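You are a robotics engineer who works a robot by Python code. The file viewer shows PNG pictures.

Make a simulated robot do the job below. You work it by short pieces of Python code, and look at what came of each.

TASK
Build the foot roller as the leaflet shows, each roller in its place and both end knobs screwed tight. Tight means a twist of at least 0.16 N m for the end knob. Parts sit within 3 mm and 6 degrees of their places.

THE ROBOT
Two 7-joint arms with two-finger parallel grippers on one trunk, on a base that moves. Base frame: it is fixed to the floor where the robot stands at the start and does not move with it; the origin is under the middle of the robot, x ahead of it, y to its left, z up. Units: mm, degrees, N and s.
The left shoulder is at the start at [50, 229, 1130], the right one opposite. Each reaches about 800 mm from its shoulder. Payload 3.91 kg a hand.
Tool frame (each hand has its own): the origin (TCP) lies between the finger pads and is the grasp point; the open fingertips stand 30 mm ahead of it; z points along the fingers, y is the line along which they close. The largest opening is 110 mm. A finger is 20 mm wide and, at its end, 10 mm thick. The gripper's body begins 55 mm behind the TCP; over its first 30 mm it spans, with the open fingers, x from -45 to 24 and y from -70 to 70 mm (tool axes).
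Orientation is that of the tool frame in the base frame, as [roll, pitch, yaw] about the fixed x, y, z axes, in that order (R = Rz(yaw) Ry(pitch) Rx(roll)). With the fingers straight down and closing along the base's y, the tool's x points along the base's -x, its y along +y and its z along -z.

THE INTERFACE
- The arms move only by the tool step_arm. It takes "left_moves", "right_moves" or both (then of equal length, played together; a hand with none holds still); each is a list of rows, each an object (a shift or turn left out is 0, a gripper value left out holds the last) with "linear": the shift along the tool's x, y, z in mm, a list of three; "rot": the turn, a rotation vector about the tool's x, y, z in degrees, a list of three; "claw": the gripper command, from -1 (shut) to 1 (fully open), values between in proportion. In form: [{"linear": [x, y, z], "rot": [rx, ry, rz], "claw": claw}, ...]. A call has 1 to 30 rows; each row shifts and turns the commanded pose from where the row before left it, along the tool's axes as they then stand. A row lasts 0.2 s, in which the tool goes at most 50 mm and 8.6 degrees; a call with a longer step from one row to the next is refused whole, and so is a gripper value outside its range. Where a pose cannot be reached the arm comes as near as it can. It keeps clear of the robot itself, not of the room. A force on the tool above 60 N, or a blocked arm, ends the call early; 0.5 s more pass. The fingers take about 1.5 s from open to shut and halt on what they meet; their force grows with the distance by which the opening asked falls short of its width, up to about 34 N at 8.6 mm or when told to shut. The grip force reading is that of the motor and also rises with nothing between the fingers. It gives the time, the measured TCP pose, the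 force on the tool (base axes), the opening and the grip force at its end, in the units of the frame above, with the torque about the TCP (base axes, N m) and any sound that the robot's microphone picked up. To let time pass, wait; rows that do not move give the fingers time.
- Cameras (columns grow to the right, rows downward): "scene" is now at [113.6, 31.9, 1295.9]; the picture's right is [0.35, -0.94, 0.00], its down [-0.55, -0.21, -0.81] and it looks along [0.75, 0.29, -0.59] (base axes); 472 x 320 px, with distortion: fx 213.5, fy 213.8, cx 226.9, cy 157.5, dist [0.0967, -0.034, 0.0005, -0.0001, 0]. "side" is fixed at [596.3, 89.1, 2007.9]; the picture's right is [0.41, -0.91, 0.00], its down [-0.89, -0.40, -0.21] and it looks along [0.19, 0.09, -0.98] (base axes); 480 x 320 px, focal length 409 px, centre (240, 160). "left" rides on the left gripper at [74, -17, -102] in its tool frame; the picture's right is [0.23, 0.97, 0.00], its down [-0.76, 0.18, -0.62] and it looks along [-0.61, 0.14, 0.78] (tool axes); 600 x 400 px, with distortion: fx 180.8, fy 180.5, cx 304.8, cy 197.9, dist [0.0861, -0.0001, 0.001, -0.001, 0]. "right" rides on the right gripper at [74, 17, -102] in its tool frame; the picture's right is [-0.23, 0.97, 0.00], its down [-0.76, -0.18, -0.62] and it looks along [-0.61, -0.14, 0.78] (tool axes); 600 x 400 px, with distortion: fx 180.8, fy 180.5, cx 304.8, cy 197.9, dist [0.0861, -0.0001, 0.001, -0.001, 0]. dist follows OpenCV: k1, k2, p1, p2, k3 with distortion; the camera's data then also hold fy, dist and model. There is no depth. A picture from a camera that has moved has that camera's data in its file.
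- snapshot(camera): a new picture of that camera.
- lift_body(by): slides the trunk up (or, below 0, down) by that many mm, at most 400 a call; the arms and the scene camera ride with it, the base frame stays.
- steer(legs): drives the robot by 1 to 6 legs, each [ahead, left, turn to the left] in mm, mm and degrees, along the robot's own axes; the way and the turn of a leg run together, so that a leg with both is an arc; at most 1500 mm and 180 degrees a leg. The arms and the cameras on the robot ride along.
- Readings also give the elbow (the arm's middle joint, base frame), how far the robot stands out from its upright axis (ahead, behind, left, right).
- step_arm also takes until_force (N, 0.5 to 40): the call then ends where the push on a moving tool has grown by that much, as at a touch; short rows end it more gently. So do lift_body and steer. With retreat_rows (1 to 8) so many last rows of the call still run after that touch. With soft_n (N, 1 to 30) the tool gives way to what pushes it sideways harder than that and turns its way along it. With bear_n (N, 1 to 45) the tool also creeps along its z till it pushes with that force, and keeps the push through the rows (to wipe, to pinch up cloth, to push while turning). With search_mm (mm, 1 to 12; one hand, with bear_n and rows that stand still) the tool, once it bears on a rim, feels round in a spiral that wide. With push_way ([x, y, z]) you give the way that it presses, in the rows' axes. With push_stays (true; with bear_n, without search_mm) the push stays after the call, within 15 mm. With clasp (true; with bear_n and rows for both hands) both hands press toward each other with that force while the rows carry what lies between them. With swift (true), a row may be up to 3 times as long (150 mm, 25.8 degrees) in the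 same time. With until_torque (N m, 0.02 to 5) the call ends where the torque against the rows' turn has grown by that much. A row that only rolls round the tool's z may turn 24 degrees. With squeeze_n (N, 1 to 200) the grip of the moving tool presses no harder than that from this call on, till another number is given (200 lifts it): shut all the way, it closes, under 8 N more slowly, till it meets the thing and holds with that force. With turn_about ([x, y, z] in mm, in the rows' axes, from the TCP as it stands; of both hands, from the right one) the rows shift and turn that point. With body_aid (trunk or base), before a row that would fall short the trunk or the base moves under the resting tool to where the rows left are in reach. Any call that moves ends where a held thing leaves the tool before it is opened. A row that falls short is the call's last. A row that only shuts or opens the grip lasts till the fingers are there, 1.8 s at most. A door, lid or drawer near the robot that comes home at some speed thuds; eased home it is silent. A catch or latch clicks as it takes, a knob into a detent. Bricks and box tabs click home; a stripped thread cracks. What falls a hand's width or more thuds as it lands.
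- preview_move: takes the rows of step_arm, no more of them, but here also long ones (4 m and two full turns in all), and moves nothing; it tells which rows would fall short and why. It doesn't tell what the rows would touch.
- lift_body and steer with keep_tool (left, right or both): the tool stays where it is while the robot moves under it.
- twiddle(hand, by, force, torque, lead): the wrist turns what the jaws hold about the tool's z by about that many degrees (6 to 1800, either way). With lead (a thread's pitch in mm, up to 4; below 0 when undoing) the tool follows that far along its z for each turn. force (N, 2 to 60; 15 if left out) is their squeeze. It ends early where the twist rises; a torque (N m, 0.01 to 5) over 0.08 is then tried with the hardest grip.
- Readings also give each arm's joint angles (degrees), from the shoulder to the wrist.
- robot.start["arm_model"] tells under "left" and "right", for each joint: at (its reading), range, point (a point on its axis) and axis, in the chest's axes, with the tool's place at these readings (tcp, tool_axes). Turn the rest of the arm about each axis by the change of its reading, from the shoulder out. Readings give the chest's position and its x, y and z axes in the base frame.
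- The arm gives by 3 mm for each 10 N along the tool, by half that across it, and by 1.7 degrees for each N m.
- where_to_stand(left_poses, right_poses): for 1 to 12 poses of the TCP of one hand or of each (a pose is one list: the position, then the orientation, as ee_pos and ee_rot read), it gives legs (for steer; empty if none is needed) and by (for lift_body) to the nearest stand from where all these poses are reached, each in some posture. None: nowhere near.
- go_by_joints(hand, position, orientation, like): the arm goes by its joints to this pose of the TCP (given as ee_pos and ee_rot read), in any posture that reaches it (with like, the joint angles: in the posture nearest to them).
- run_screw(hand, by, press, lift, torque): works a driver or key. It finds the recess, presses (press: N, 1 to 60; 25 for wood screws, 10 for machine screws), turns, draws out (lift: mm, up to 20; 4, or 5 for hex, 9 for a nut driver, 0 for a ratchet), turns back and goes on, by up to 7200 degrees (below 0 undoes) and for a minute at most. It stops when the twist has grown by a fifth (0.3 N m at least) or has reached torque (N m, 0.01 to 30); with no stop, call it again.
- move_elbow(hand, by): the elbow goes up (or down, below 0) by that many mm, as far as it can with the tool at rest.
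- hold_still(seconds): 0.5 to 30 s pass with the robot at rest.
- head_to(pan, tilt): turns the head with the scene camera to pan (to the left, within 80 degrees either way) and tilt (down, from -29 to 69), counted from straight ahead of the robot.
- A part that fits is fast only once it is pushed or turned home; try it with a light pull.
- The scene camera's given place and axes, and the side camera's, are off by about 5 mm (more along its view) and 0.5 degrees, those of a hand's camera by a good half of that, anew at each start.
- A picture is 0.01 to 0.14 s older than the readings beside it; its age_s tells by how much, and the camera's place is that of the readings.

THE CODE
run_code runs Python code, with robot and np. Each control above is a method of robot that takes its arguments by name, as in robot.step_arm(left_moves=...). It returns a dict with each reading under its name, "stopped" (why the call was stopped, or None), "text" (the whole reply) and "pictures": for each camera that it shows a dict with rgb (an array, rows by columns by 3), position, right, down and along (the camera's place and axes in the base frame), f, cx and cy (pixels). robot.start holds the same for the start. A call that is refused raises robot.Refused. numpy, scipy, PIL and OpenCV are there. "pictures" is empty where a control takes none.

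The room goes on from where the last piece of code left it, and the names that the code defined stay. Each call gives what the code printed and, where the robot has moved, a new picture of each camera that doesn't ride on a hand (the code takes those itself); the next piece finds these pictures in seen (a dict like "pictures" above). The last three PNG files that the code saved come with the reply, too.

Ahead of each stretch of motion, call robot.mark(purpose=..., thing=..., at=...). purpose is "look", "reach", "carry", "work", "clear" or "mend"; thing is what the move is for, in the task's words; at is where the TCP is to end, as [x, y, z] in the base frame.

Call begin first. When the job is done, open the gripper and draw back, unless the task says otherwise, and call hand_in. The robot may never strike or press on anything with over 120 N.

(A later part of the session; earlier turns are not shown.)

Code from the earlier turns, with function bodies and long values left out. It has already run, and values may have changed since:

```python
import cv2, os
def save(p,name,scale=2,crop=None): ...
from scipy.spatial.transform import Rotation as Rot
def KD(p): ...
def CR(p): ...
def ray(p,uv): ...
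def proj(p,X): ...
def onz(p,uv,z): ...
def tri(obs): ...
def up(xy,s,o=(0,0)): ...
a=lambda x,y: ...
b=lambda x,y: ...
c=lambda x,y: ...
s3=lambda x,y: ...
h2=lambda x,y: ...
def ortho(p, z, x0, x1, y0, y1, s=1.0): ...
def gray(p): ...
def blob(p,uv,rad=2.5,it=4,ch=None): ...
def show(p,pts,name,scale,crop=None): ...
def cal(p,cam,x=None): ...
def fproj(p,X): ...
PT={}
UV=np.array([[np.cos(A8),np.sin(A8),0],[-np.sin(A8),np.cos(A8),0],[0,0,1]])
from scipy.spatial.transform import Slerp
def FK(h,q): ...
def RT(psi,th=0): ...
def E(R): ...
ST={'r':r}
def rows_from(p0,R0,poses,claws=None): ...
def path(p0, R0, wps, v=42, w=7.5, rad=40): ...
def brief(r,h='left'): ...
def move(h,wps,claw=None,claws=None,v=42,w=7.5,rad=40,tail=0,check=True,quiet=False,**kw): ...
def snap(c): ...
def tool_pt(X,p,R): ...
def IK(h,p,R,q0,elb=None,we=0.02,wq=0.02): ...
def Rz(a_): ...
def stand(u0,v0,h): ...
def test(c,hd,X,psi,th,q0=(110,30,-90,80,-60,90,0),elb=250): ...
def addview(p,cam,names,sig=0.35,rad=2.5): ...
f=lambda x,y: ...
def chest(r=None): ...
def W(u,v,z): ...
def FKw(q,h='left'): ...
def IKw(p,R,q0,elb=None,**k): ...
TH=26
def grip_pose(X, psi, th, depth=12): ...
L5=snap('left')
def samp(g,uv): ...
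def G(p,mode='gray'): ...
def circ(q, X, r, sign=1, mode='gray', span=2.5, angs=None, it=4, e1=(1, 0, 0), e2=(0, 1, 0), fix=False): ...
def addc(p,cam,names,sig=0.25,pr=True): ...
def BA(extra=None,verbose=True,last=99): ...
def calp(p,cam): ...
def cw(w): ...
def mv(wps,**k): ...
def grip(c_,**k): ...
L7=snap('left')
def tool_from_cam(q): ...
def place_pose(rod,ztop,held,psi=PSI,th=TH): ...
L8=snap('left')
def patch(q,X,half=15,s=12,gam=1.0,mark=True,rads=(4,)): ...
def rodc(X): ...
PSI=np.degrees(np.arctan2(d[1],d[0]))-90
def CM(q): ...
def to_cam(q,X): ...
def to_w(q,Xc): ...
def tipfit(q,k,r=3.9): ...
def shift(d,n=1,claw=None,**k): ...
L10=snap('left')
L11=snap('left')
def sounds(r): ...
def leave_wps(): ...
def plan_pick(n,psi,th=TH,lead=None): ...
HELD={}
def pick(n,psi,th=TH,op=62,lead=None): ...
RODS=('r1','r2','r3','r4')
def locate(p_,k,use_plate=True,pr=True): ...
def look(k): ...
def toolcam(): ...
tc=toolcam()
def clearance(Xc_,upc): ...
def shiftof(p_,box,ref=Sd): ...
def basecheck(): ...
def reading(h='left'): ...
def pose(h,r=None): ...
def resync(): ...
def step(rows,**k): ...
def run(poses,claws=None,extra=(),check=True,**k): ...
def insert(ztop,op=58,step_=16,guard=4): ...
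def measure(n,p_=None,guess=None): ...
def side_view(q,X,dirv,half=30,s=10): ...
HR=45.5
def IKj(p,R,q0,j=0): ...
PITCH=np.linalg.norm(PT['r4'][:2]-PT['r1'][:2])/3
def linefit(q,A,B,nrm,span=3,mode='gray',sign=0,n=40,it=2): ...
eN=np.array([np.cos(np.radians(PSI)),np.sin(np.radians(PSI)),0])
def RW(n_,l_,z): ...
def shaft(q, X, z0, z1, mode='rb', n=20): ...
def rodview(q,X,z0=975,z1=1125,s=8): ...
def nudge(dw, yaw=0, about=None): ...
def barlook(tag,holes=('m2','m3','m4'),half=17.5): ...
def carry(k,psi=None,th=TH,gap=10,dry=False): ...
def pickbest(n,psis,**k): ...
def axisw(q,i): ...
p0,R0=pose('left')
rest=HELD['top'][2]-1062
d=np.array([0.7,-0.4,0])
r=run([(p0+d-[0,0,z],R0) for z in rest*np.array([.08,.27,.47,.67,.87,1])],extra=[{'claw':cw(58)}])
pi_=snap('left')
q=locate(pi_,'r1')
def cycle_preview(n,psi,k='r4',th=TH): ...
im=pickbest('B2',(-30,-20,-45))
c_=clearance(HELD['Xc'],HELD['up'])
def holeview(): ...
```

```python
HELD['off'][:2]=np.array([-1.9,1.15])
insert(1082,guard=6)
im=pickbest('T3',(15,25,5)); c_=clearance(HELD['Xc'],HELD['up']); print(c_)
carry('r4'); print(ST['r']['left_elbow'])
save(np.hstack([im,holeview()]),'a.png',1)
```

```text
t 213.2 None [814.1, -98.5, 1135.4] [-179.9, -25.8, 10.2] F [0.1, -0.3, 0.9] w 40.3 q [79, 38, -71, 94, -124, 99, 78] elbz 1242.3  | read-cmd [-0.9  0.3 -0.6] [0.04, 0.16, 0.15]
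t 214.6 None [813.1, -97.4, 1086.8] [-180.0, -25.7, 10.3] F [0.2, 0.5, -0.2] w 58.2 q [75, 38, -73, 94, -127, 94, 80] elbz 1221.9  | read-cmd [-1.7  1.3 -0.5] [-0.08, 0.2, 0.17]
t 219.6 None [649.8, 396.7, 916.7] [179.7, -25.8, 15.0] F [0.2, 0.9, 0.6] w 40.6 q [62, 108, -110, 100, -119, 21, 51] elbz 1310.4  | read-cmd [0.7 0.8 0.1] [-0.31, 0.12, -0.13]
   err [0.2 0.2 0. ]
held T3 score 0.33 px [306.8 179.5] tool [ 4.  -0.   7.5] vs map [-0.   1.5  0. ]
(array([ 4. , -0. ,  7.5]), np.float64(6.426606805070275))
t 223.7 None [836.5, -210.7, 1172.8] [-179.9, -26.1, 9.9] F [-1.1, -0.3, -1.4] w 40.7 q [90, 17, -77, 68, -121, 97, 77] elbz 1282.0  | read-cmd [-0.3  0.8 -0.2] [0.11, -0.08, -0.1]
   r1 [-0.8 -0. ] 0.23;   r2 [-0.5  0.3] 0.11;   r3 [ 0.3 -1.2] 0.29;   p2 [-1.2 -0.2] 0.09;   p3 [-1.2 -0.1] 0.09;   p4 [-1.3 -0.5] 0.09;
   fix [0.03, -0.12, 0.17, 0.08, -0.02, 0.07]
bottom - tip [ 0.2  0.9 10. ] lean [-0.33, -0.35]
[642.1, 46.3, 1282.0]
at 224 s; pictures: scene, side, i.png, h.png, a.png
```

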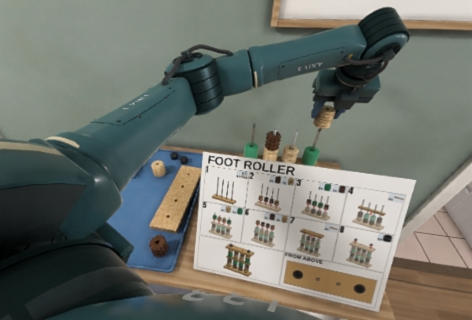

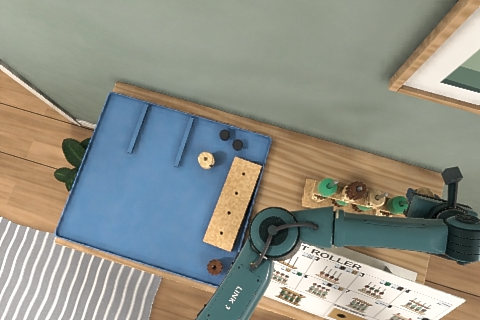

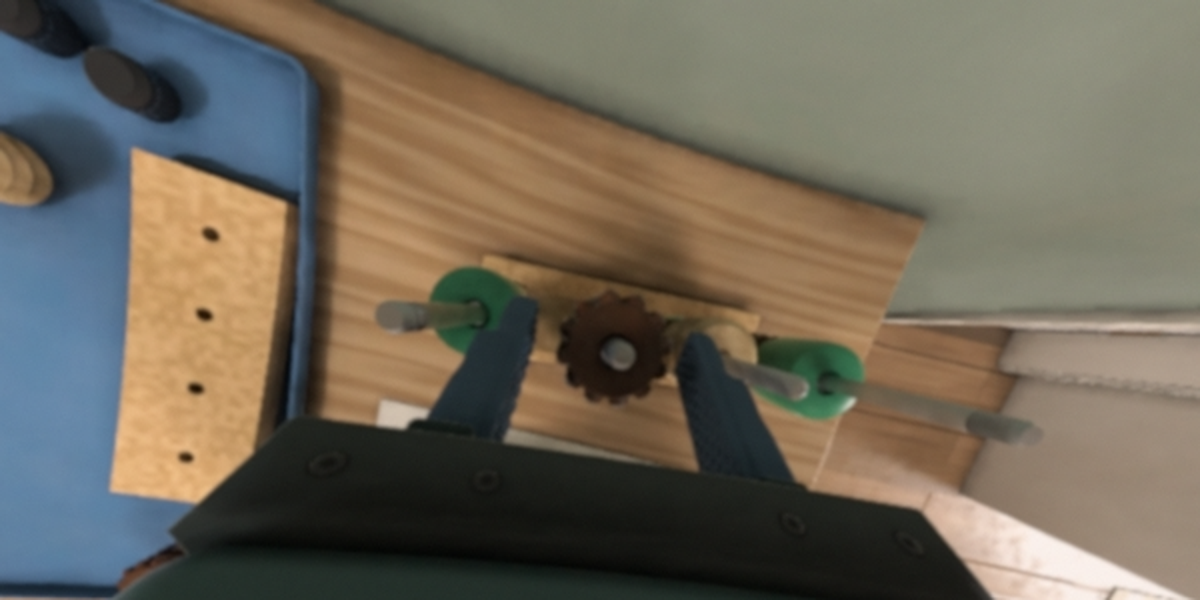

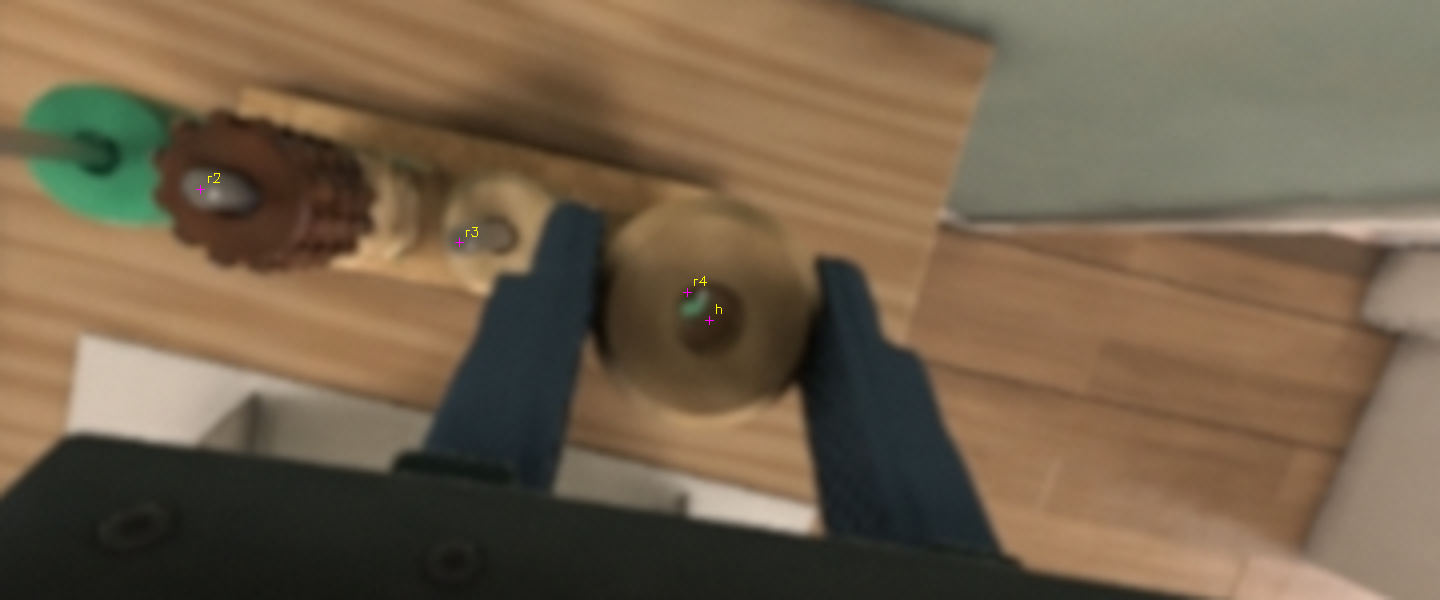

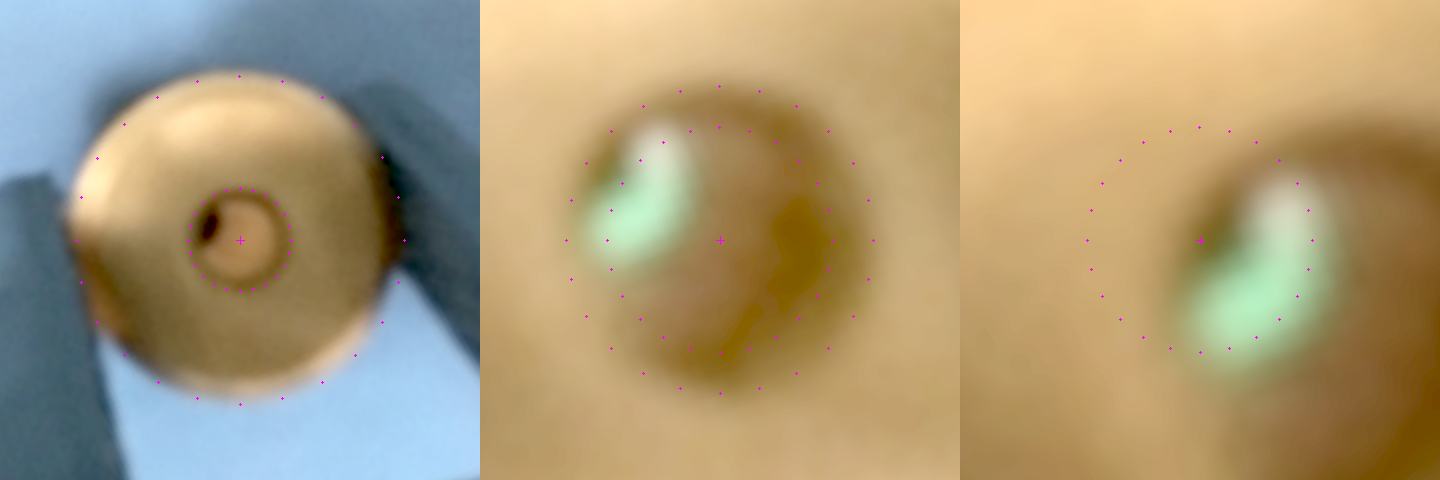

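```python
HELD['off'][:2]*=0.8
insert(1083,guard=6)
ok=None
for psi in (-62,-68,-75):
    t=cycle_preview('B1',psi); print(psi,t)
    if 'every row' in t[1]: ok=psi; break
im=pick('B1',ok); c_=clearance(HELD['Xc'],HELD['up']); print(c_); save(im,'a.png',1); save(HELD['pic'],'b.png',2,(0,0,600,300))
```

```text
t 225.1 None [837.3, -213.0, 1147.6] [-179.9, -26.1, 9.9] F [0.0, -0.3, -0.3] w 40.7 q [88, 17, -78, 69, -122, 95, 78] elbz 1271.5  | read-cmd [ 0.7 -1.  -2.3] [0.08, -0.06, -0.08]
t 226.7 None [836.8, -212.8, 1086.1] [-179.9, -26.1, 9.9] F [-1.3, 0.5, -0.2] w 58.2 q [82, 17, -81, 69, -126, 90, 80] elbz 1242.2  | read-cmd [ 0.  -0.5 -1.2] [0.06, -0.05, -0.06]
-62 (10, 'left hand would fall short: row 12 (row 12: joint 4 at its end (1 is at the shoulder); short by 43.0 mm and 6.0 degrees; another posture of the arm reaches the last pose; with body_aid the robot looks for a place from which the rows are in reach)')
-68 (10, 'every row is in reach')
t 232.0 None [517.3, 142.6, 917.4] [180.0, -26.0, -68.1] F [-0.2, -0.8, 0.0] w 40.0 q [65, 107, -122, 133, -119, 21, -18] elbz 1306.0  | read-cmd [ 0.4 -0.6  0.9] [-0.0, 0.0, -0.1]
   err [ 0.1 -0.1  0.2]
held B1 score 0.36 px [307.1 176.4] tool [5.1 0.  9.9] vs map [-1. -2.  0.]
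(array([5.1, 0. , 9.9]), np.float64(8.632820105997071))
at 232 s; pictures: scene, side, i.png, a.png, b.png
```

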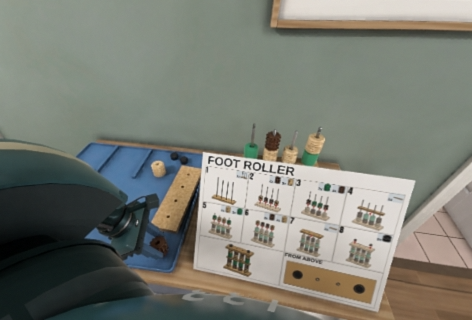

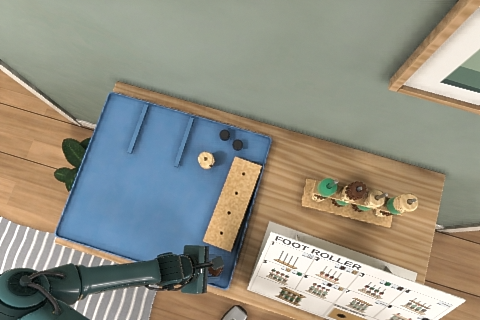

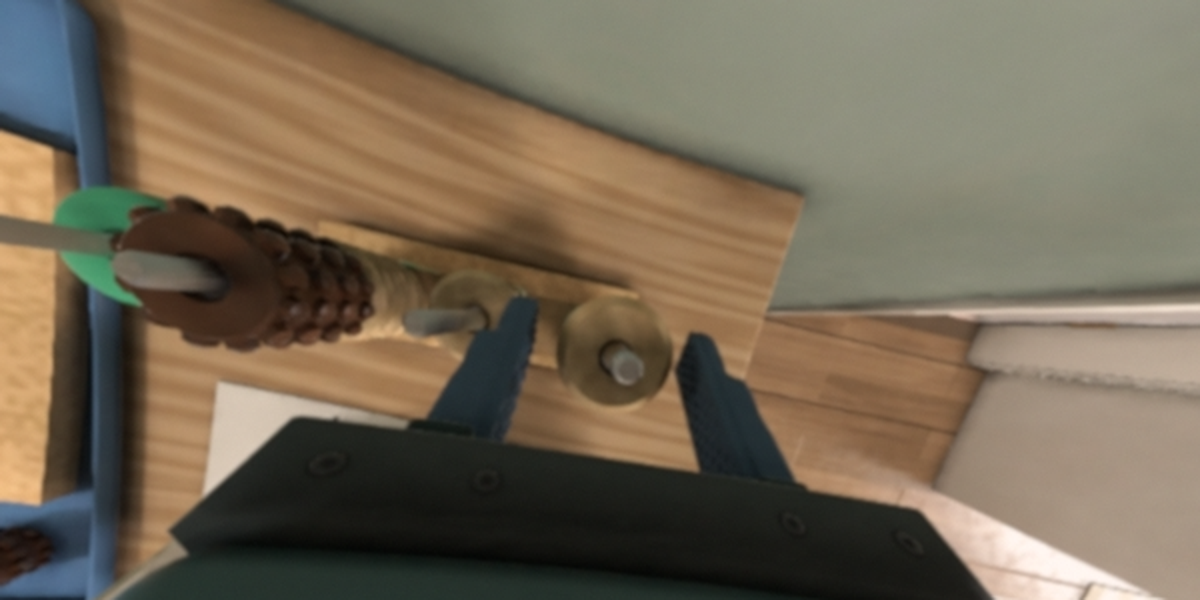

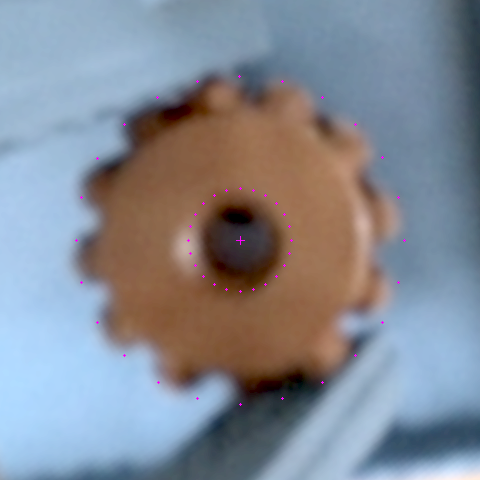

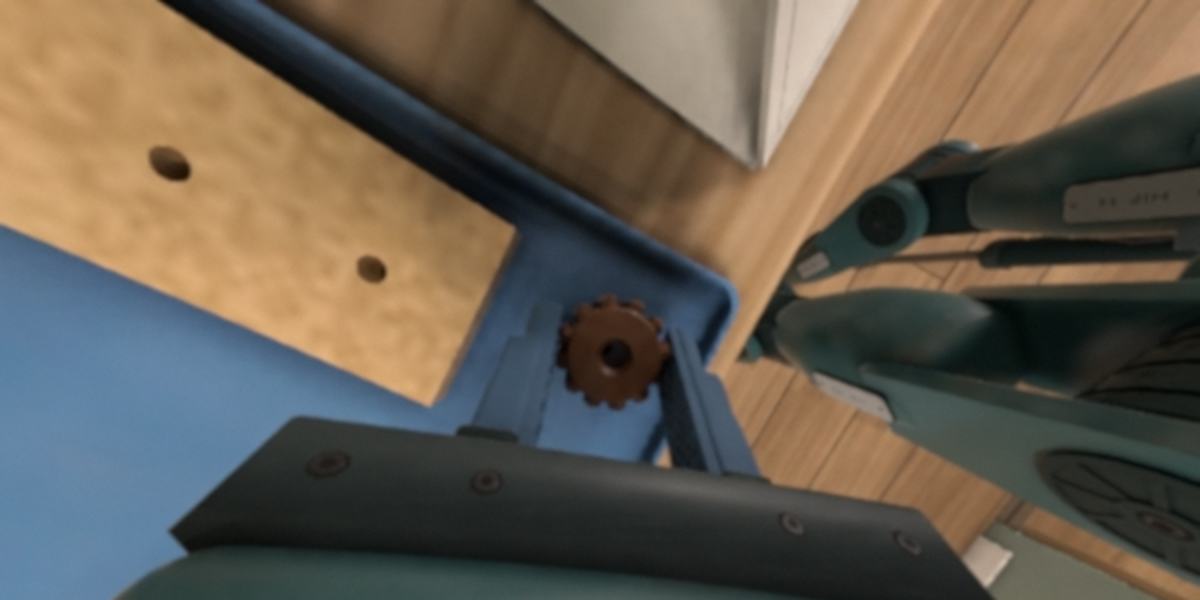

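```python
carry('r3'); print(ST['r']['left_elbow']); save(holeview(),'a.png',1)
```

```text
t 235.7 None [825.0, -155.3, 1159.4] [-179.9, -25.8, 9.8] F [-0.1, 0.2, -0.6] w 40.0 q [84, 27, -72, 83, -124, 100, 78] elbz 1258.2  | read-cmd [ 0.3 -0.6 -0.8] [0.05, 0.21, -0.2]
   r1 [ 0.  -1.6] 0.14;   r2 [ 1.  -0.1] 0.62;   p2 [-0.3 -1.4] 0.12;   p3 [-0.7 -1.1] 0.07;   p4 [-0.6 -1. ] 0.11;
   fix [-1.06, -0.3, -0.67, 0.01, 0.03, 0.06]
bottom - tip [0.1 1.4 8.7] lean [-0.08, 0.14]
[640.5, 104.1, 1258.2]
at 236 s; pictures: scene, side, h.png, a.png
```

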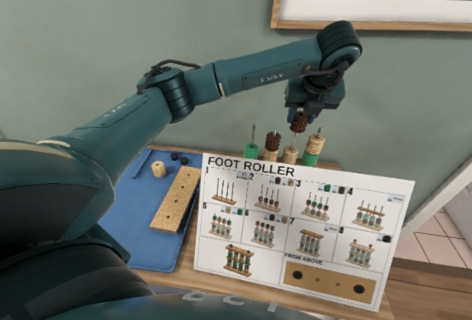

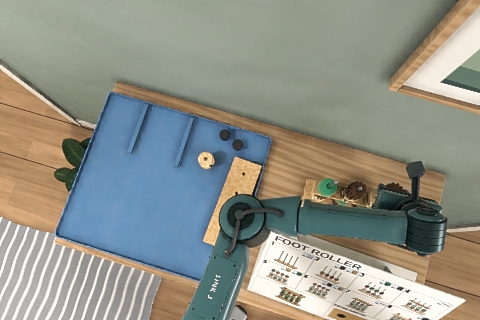

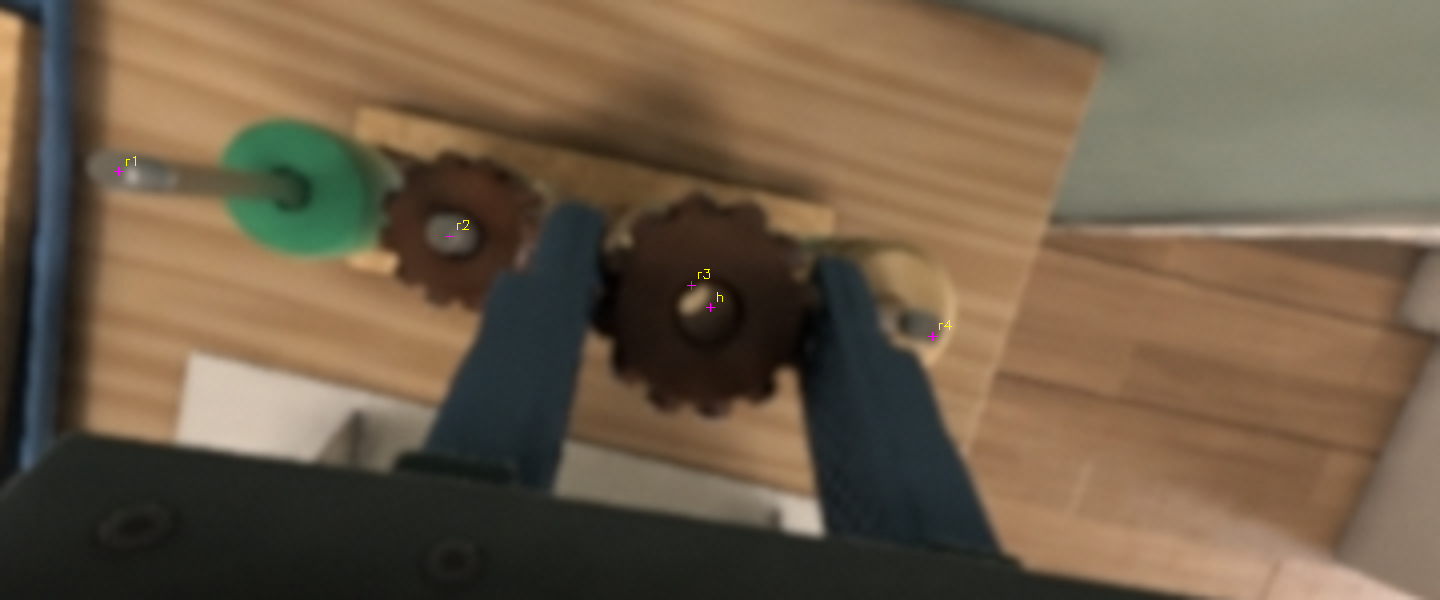

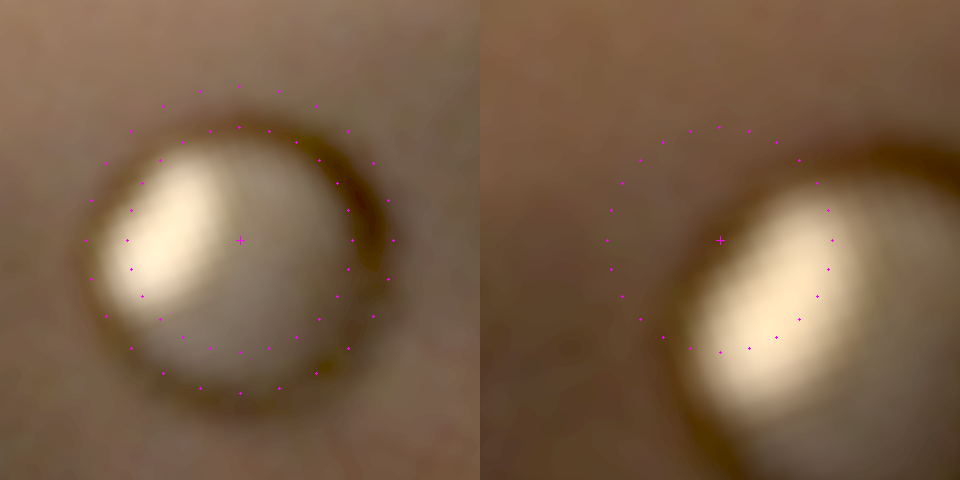

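```python
HELD['off'][:2]=np.array([-1.3,0.5])
insert(1108,guard=6)
im=pickbest('T2',(10,0,20)); c_=clearance(HELD['Xc'],HELD['up']); print(c_); KN1=HELD['pic']
carry('r1'); print(ST['r']['left_elbow'])
save(np.hstack([im,holeview()]),'a.png',1)
```

```text
t 237.1 None [826.4, -155.7, 1138.0] [-179.8, -25.8, 9.9] F [0.0, -0.3, -0.9] w 40.0 q [82, 27, -73, 82, -125, 98, 78] elbz 1249.9  | read-cmd [ 0.3 -0.4 -0.3] [0.13, 0.17, -0.01]
t 238.1 None [826.4, -156.0, 1117.5] [-180.0, -25.7, 9.9] F [0.5, -0.9, -0.3] w 58.2 q [80, 28, -74, 83, -126, 96, 79] elbz 1237.9  | read-cmd [ 0.3 -0.6  1.8] [-0.1, 0.2, -0.09]
t 242.6 None [763.7, 280.9, 915.6] [-179.8, -26.2, 9.9] F [0.4, -0.2, 0.2] w 40.4 q [48, 88, -84, 96, -123, 37, 58] elbz 1261.6  | read-cmd [-0.6 -0.1 -0.9] [0.21, -0.17, -0.01]
   err [-0.2 -0.  -0.2]
held T2 score 0.34 px [307.3 177.2] tool [ 5.6 -0.   8.3] vs map [1.  1.7 0. ]
(array([ 5.6, -0. ,  8.3]), np.float64(8.536982045594991))
t 245.6 None [804.2, -39.0, 1173.3] [-179.9, -26.2, 10.0] F [-0.2, -0.9, -0.8] w 40.4 q [82, 48, -68, 101, -119, 101, 75] elbz 1258.1  | read-cmd [-0.5  1.2  0.3] [0.12, -0.18, -0.0]
   r3 [-0.5 -1.8] 0.39;   r4 [ 1.1 -1.5] 0.15;   p2 [-0.8 -0.1] 0.07;   p3 [-0.8 -0.2] 0.04;   p4 [-0.8 -0.4] 0.1;
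   fix [-0.47, -0.08, 0.9, 0.06, -0.03, 0.09]
bottom - tip [-0.5  1.1  9.3] lean [-0.1, 0.1]
[612.3, 214.1, 1258.1]
at 246 s; pictures: scene, side, i.png, h.png, a.png
```

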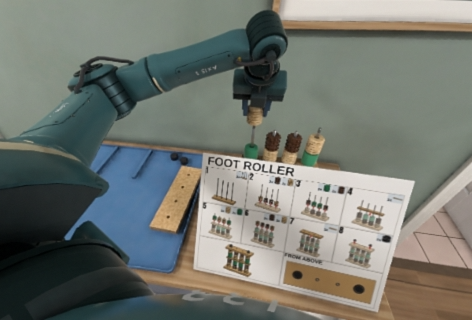

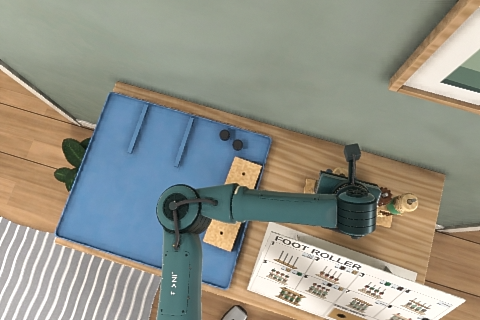

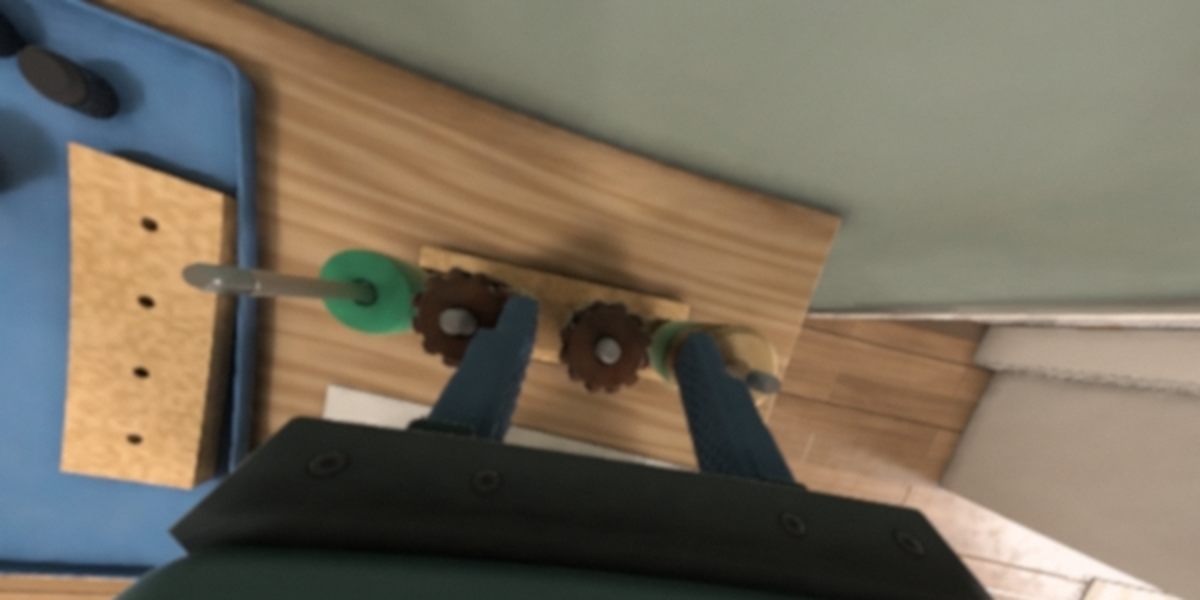

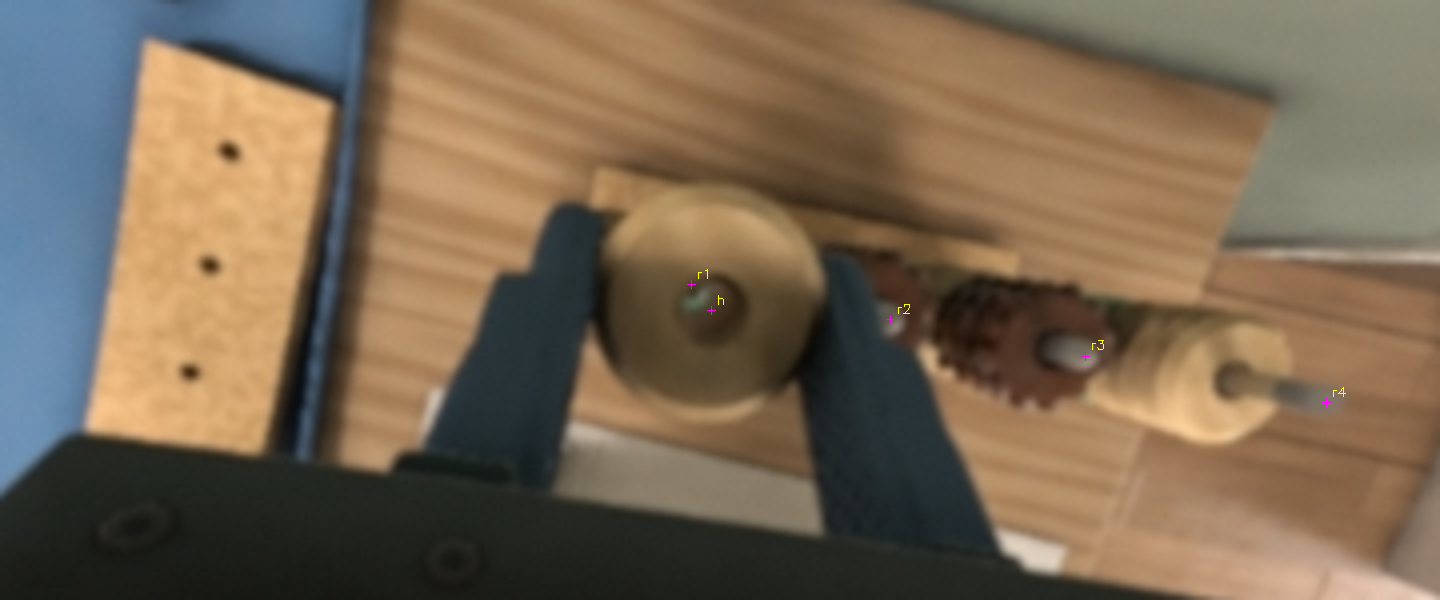

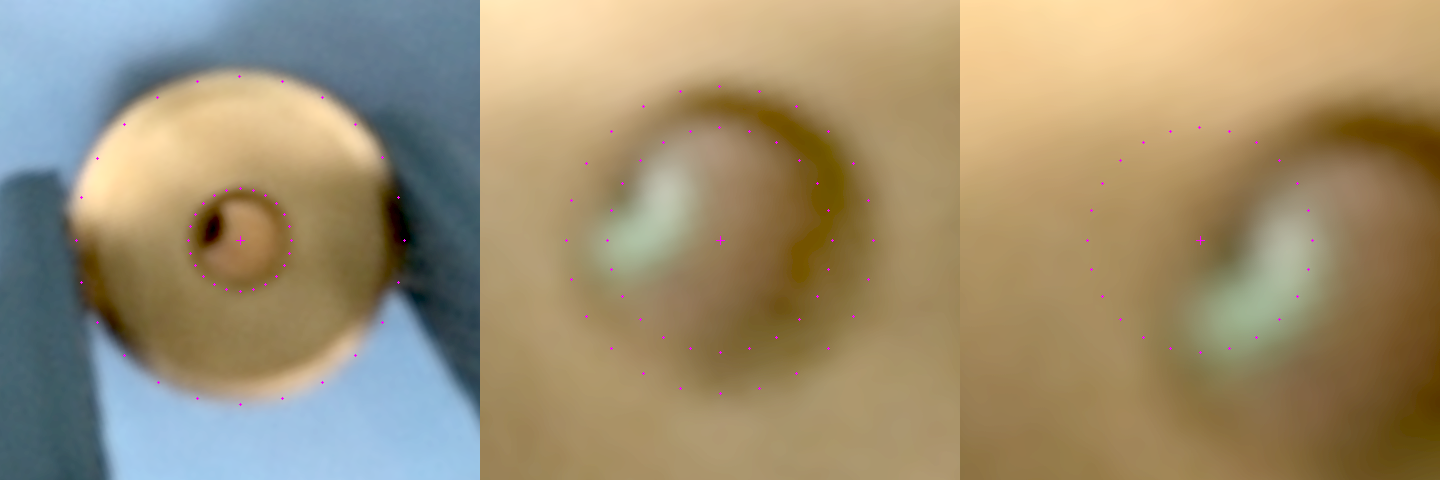

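```python
HELD['off'][:2]=np.array([-0.4,0.85])
pi_=insert(1108,guard=6)
pc=np.mean([PT['p%d'%i] for i in (1,2,3,4)],0); pd=PT['p4']-PT['p1']; pd[2]=0; pd/=np.linalg.norm(pd); pn_=np.cross([0,0,1.],pd)
def strip(q,z,s=8):
    A_,B_=np.meshgrid(np.arange(30,-30,-1/s),np.arange(-30,-70,-1/s),indexing='ij')
    uv=fproj(q,np.r_[pc[:2],z]+A_.reshape(-1,1)*pd+B_.reshape(-1,1)*pn_)
    im=cv2.remap(q['rgb'],uv[:,0].reshape(A_.shape).astype('f4'),uv[:,1].reshape(A_.shape).astype('f4'),cv2.INTER_CUBIC).copy()
    for t in (40,50,60): im[:15,int((t-30)*s)]=(255,0,255)
    im[:,0]=0
    return (255*(im/255.)**0.7).astype('u1')
views=[calp(L5,'left'),calp(L7,'left'),calp(L8,'left'),cal(L10,'left'),cal(L11,'left')]
save(np.vstack([np.hstack([strip(q,z) for q in views]) for z in (875,)]),'a.png',1)
```

```text
t 247.0 None [805.2, -39.1, 1150.7] [-179.9, -26.2, 10.0] F [0.3, 0.3, 0.5] w 40.4 q [79, 48, -69, 102, -121, 99, 76] elbz 1249.8  | read-cmd [ 0.2  1.7 -0.1] [0.09, -0.14, -0.0]
t 248.3 None [805.2, -38.7, 1114.4] [-179.9, -26.3, 10.5] F [-0.6, 2.3, 0.3] w 58.0 q [75, 49, -70, 102, -124, 96, 78] elbz 1235.3  | read-cmd [0.1 1.6 0.7] [0.09, -0.2, 0.5]
at 248 s; pictures: scene, side, i.png, a.png
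```

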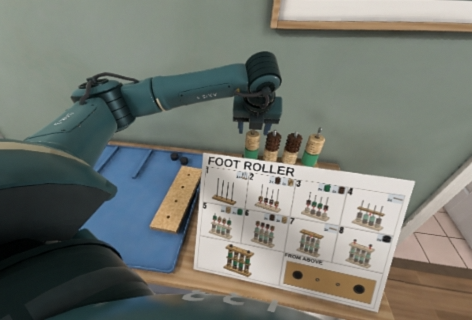

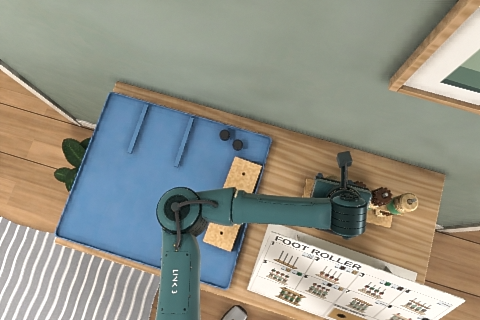

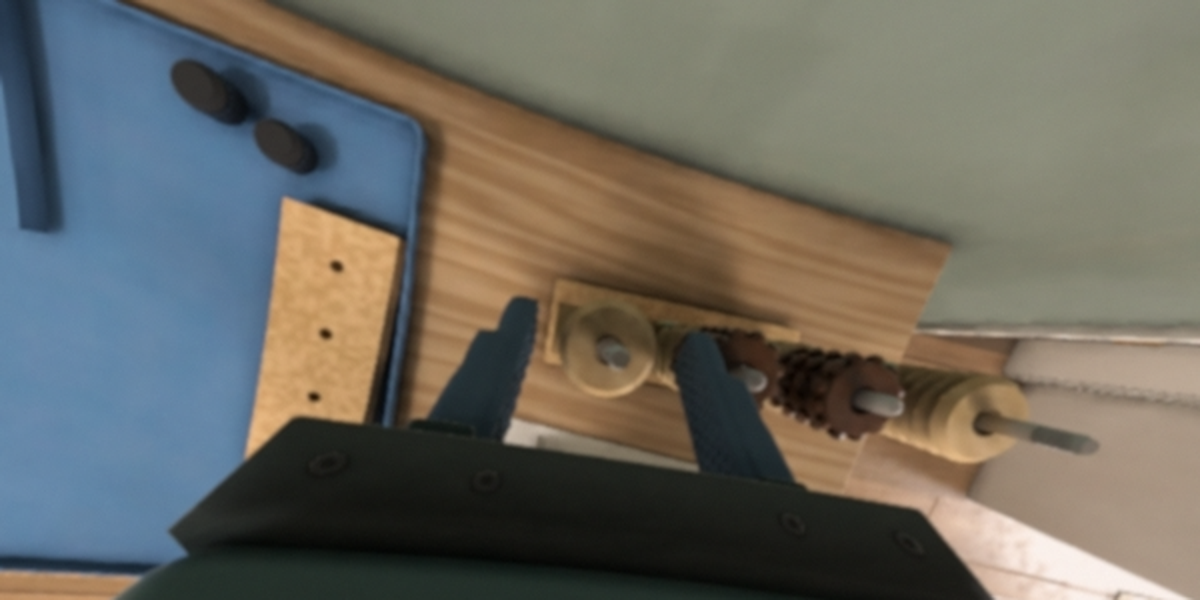

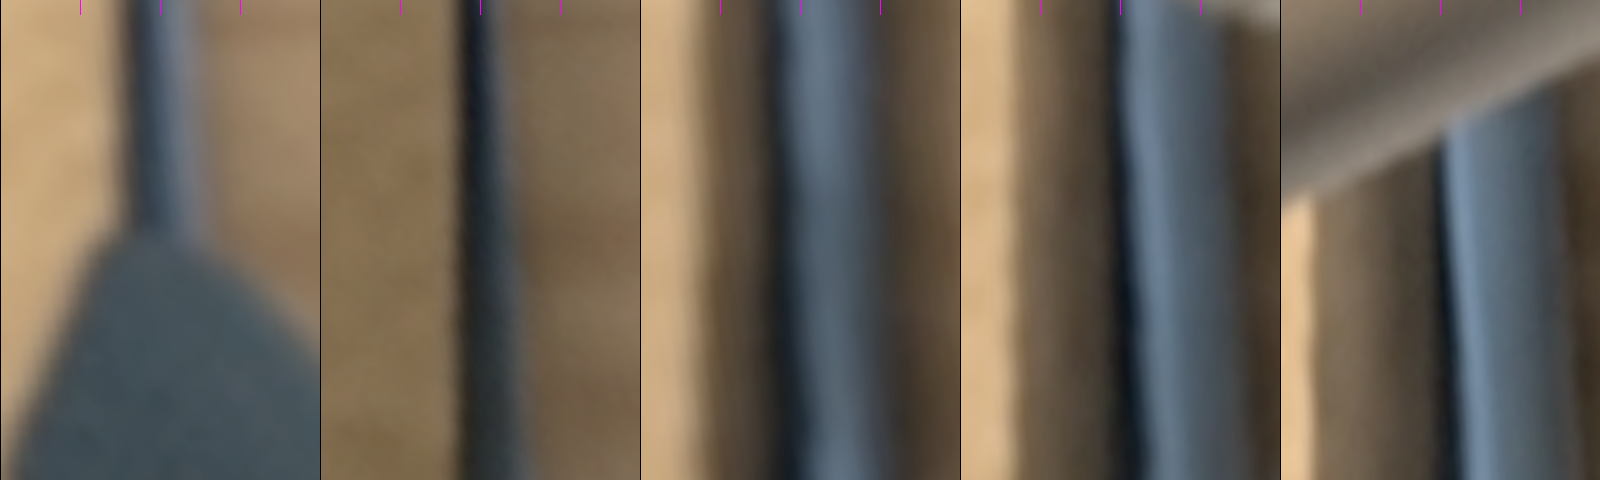

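```python
q=cal(pi_,'left'); print('base far edge',linefit(q,RW(39.5,-20,879),RW(39.5,108,879),eN,4,sign=-1),'table back edge',linefit(q,W(960,-440,862),W(962,-60,862),UV[0],7,'rb',-1))
psiP=np.degrees(np.arctan2(pd[1],pd[0])); RPk=RT(psiP,0); pPk=pc+pd*12+[0,0,30-7.5]   # fingertips 7.5 under the plate's face
p0,R0=pose('left'); u=UV@p0; Rm=Slerp([0,1],Rot.from_matrix([R0,RPk]))([0.45]).as_matrix()[0]
ps=path(p0,R0,[(W(u[0]-25,u[1],1168),R0),(W(750,35,1160),Rm),(pPk+[0,0,110],RPk),(pPk+[0,0,14],RPk)],v=46,w=8,rad=55)
robot.mark(purpose='reach',thing='top plate',at=pPk.tolist())
r=run(ps,[cw(101) if i>=5 else None for i in range(len(ps))])
Q0=snap('left'); q=cal(Q0,'left'); H={}
for k in ('p2','p3','p4'):
    X,r_,e=circ(q,onz(q,blob(Q0,fproj(q,PT[k])[0],5),PT[k][2]),4.6); H[k]=to_cam(q,X); print(k,X-PT[k],round(r_,2),round(e,2))
sc_=PITCH/(np.linalg.norm(H['p4']-H['p2'])/2); print([to_w(tc,H[k]*sc_) for k in H])
save(Q0,'a.png',2.5,(0,0,600,280))
```

```text
base far edge (np.float64(2.07), np.float64(-0.82), 0.13, 40) table back edge (np.float64(2.16), np.float64(-0.12), 0.16, 40)
t 251.2 None [706.0, 164.0, 918.7] [179.9, -0.1, 4.1] F [0.0, -0.7, 0.0] w 100.8 q [48, 78, -74, 101, -104, 67, 48] elbz 1233.4  | read-cmd [-0.5 -2.3 -0.1] [-0.09, -0.11, -0.02]
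p2 [ 0.7 -0.4  0. ] 4.21 0.06
p3 [ 0.3 -0.6  0. ] 4.57 0.05
p4 [ 0.2 -1.   0. ] 4.71 0.03
[array([-39.9,  -0.4,  37.3]), array([18.1, -0.3, 37.2]), array([76.3, -0.1, 37.2])]
at 251 s; pictures: scene, side, a.png
```

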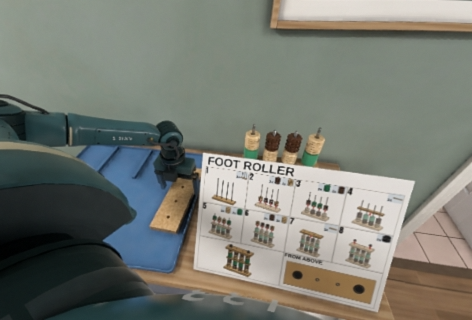

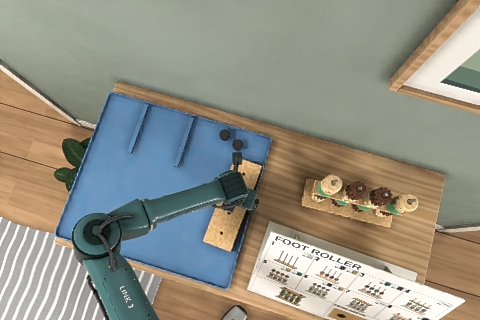

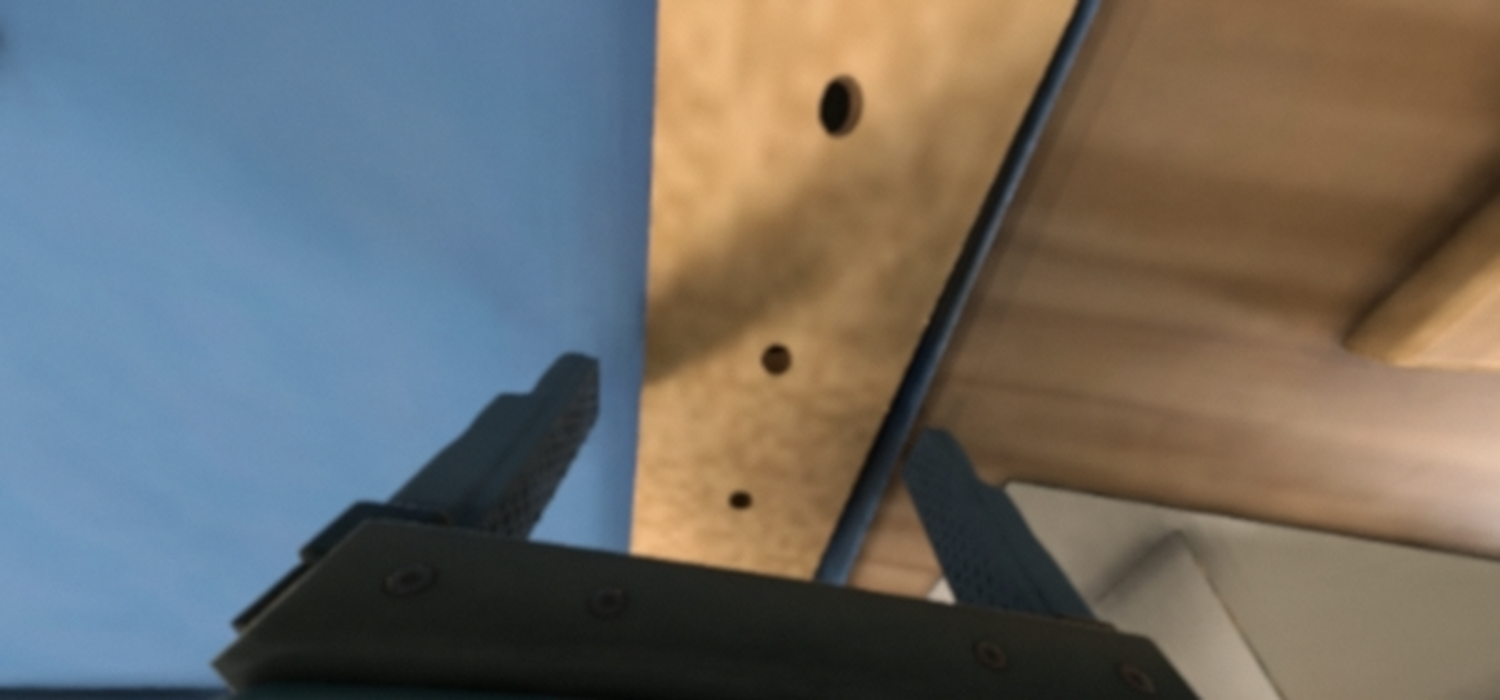

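```python
r=step([{'linear':[0,0,5]},{'linear':[0,0,4.5]},{'linear':[0,0,3]},{'linear':[0,0,2.5]}],until_force=3)
print(r['left_ft_torque'])
if r['stopped']: r=step([{'linear':[0,0,-1.2]},{'claw':-1}])
else: r=step([{'claw':-1}])
print(r['left_grip_force'],r['left_ft_torque'])
Q1=snap('left'); q=cal(Q1,'left'); BAR={}
for k in ('p2','p3','p4'):
    X,r_,e=circ(q,onz(q,blob(Q1,fproj(q,PT[k])[0],5),PT[k][2]),4.6); BAR[k]=to_cam(q,X); print(k,X-PT[k],round(r_,2),round(e,2))
sc_=PITCH/(np.linalg.norm(BAR['p4']-BAR['p2'])/2)
for k in BAR: BAR[k]=BAR[k]*sc_; print(k,to_w(tc,BAR[k]))
save(Q1,'a.png',2.5,(0,0,600,280))
```

```text
t 252.7 stopped in row 4 (left hand): the force on the tool changed by as much as was asked; the commanded pose now lies on the row's line, as far along as the tool got [706.2, 164.1, 905.6] [179.9, -0.1, 4.1] F [-0.2, 1.0, 0.9] w 100.7 q [51, 77, -80, 99, -103, 64, 48] elbz 1231.7 
[-0.03, -0.04, -0.03]
t 253.9 None [708.1, 164.4, 907.4] [179.9, -0.1, 4.2] F [0.3, 0.9, 0.0] w 79.5 q [51, 77, -80, 99, -103, 64, 48] elbz 1231.6  | read-cmd [1.9 0.3 0.6] [-0.0, -0.0, 0.1]
34.2 [-0.09, 0.09, -0.02]
p2 [-0.2 -0.8  0. ] 4.23 0.05
p3 [-0.4 -0.9  0. ] 4.65 0.05
p4 [-0.3 -1.   0. ] 4.76 0.04
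p2 [-40.9  -0.3  24.5]
p3 [17.2 -0.1 24.6]
p4 [75.3  0.  24.7]
at 254 s; pictures: scene, side, a.png
```

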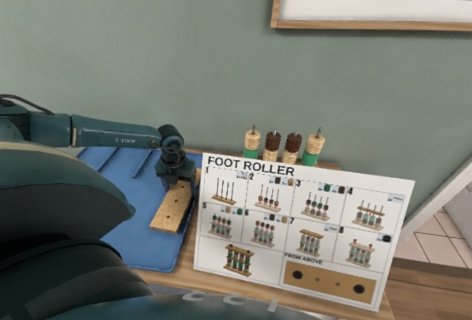

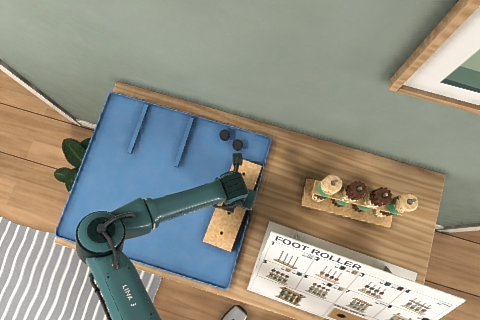

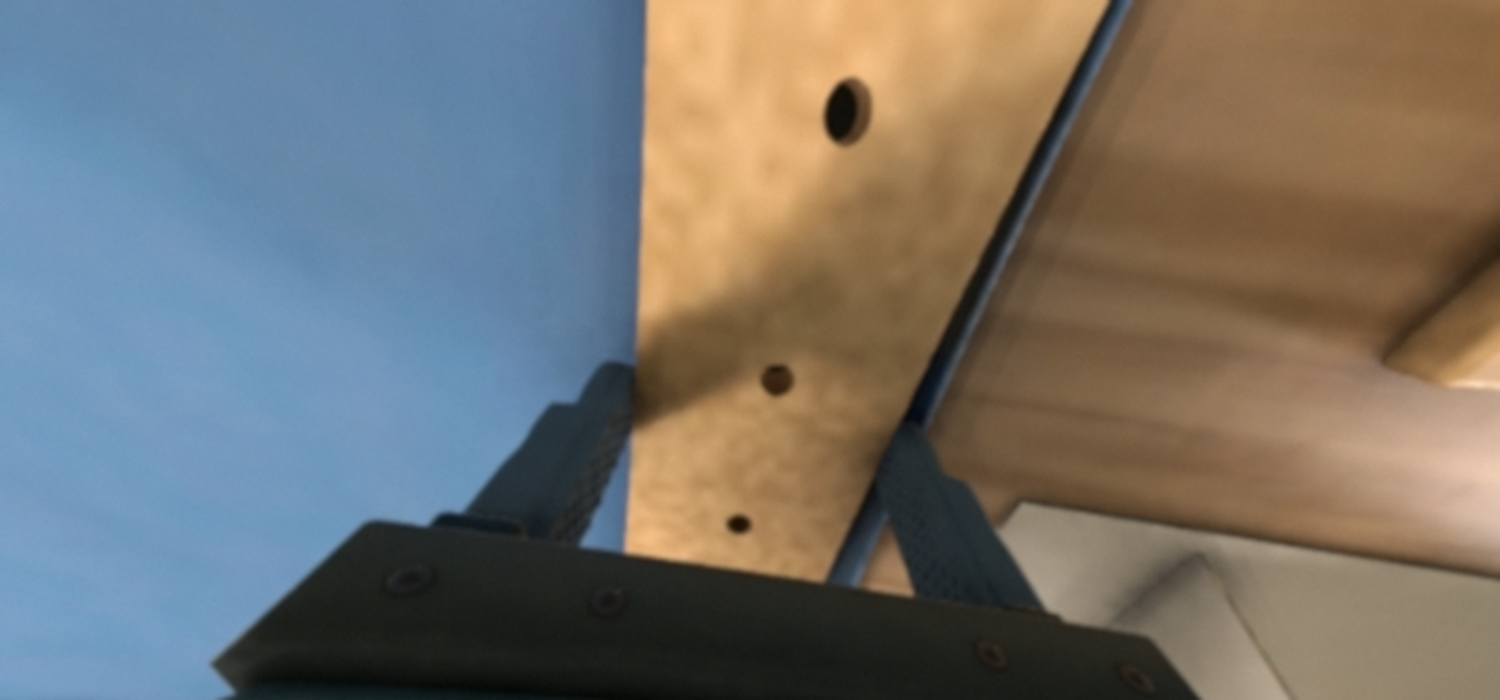

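```python
RP=RT(PSI-90+0.3,0); TP=17
BAR['p1']=BAR['p2']-(BAR['p4']-BAR['p2'])/2; hc=to_w(tc,(BAR['p2']+BAR['p3'])/2)
pP=RW(0.3,0,PT['r1'][2]+TP+5)-RP@hc
robot.mark(purpose='carry',thing='top plate',at=(pP-[0,0,40]).tolist())
r=step([{'linear':[0,0,-z]} for z in (3,6,7,5)]); print(r['left_grip_force'],r['left_ft_torque'])
def recheck(keys=('p2','p3','p4')):
    p_=snap('left'); q=cal(p_,'left'); out={}
    for k in keys:
        Xw=to_w(q,BAR[k]); X,r_,e=circ(q,Xw,4.6,span=2); out[k]=to_cam(q,X); print(k,'moved in hand',np.round(to_w(tc,out[k])-to_w(tc,BAR[k]),2).tolist(),round(r_,2),round(e,2))
    return p_,out
Q2,_=recheck(); save(Q2,'a.png',2.5,(0,0,600,280))
```

```text
t 255.2 None [707.3, 165.5, 927.0] [179.9, -0.1, 4.1] F [-0.6, -0.4, -2.5] w 79.5 q [53, 79, -78, 101, -102, 67, 48] elbz 1239.7  | read-cmd [ 0.2  1.2 -1.1] [-0.0, 0.0, -0.05]
33.6 [0.02, -0.04, -0.02]
p2 moved in hand [-0.02, 0.03, 0.0] 4.35 0.05
p3 moved in hand [-0.04, -0.02, 0.0] 4.69 0.05
p4 moved in hand [0.02, 0.02, 0.0] 4.78 0.04
at 255 s; pictures: scene, side, a.png
```

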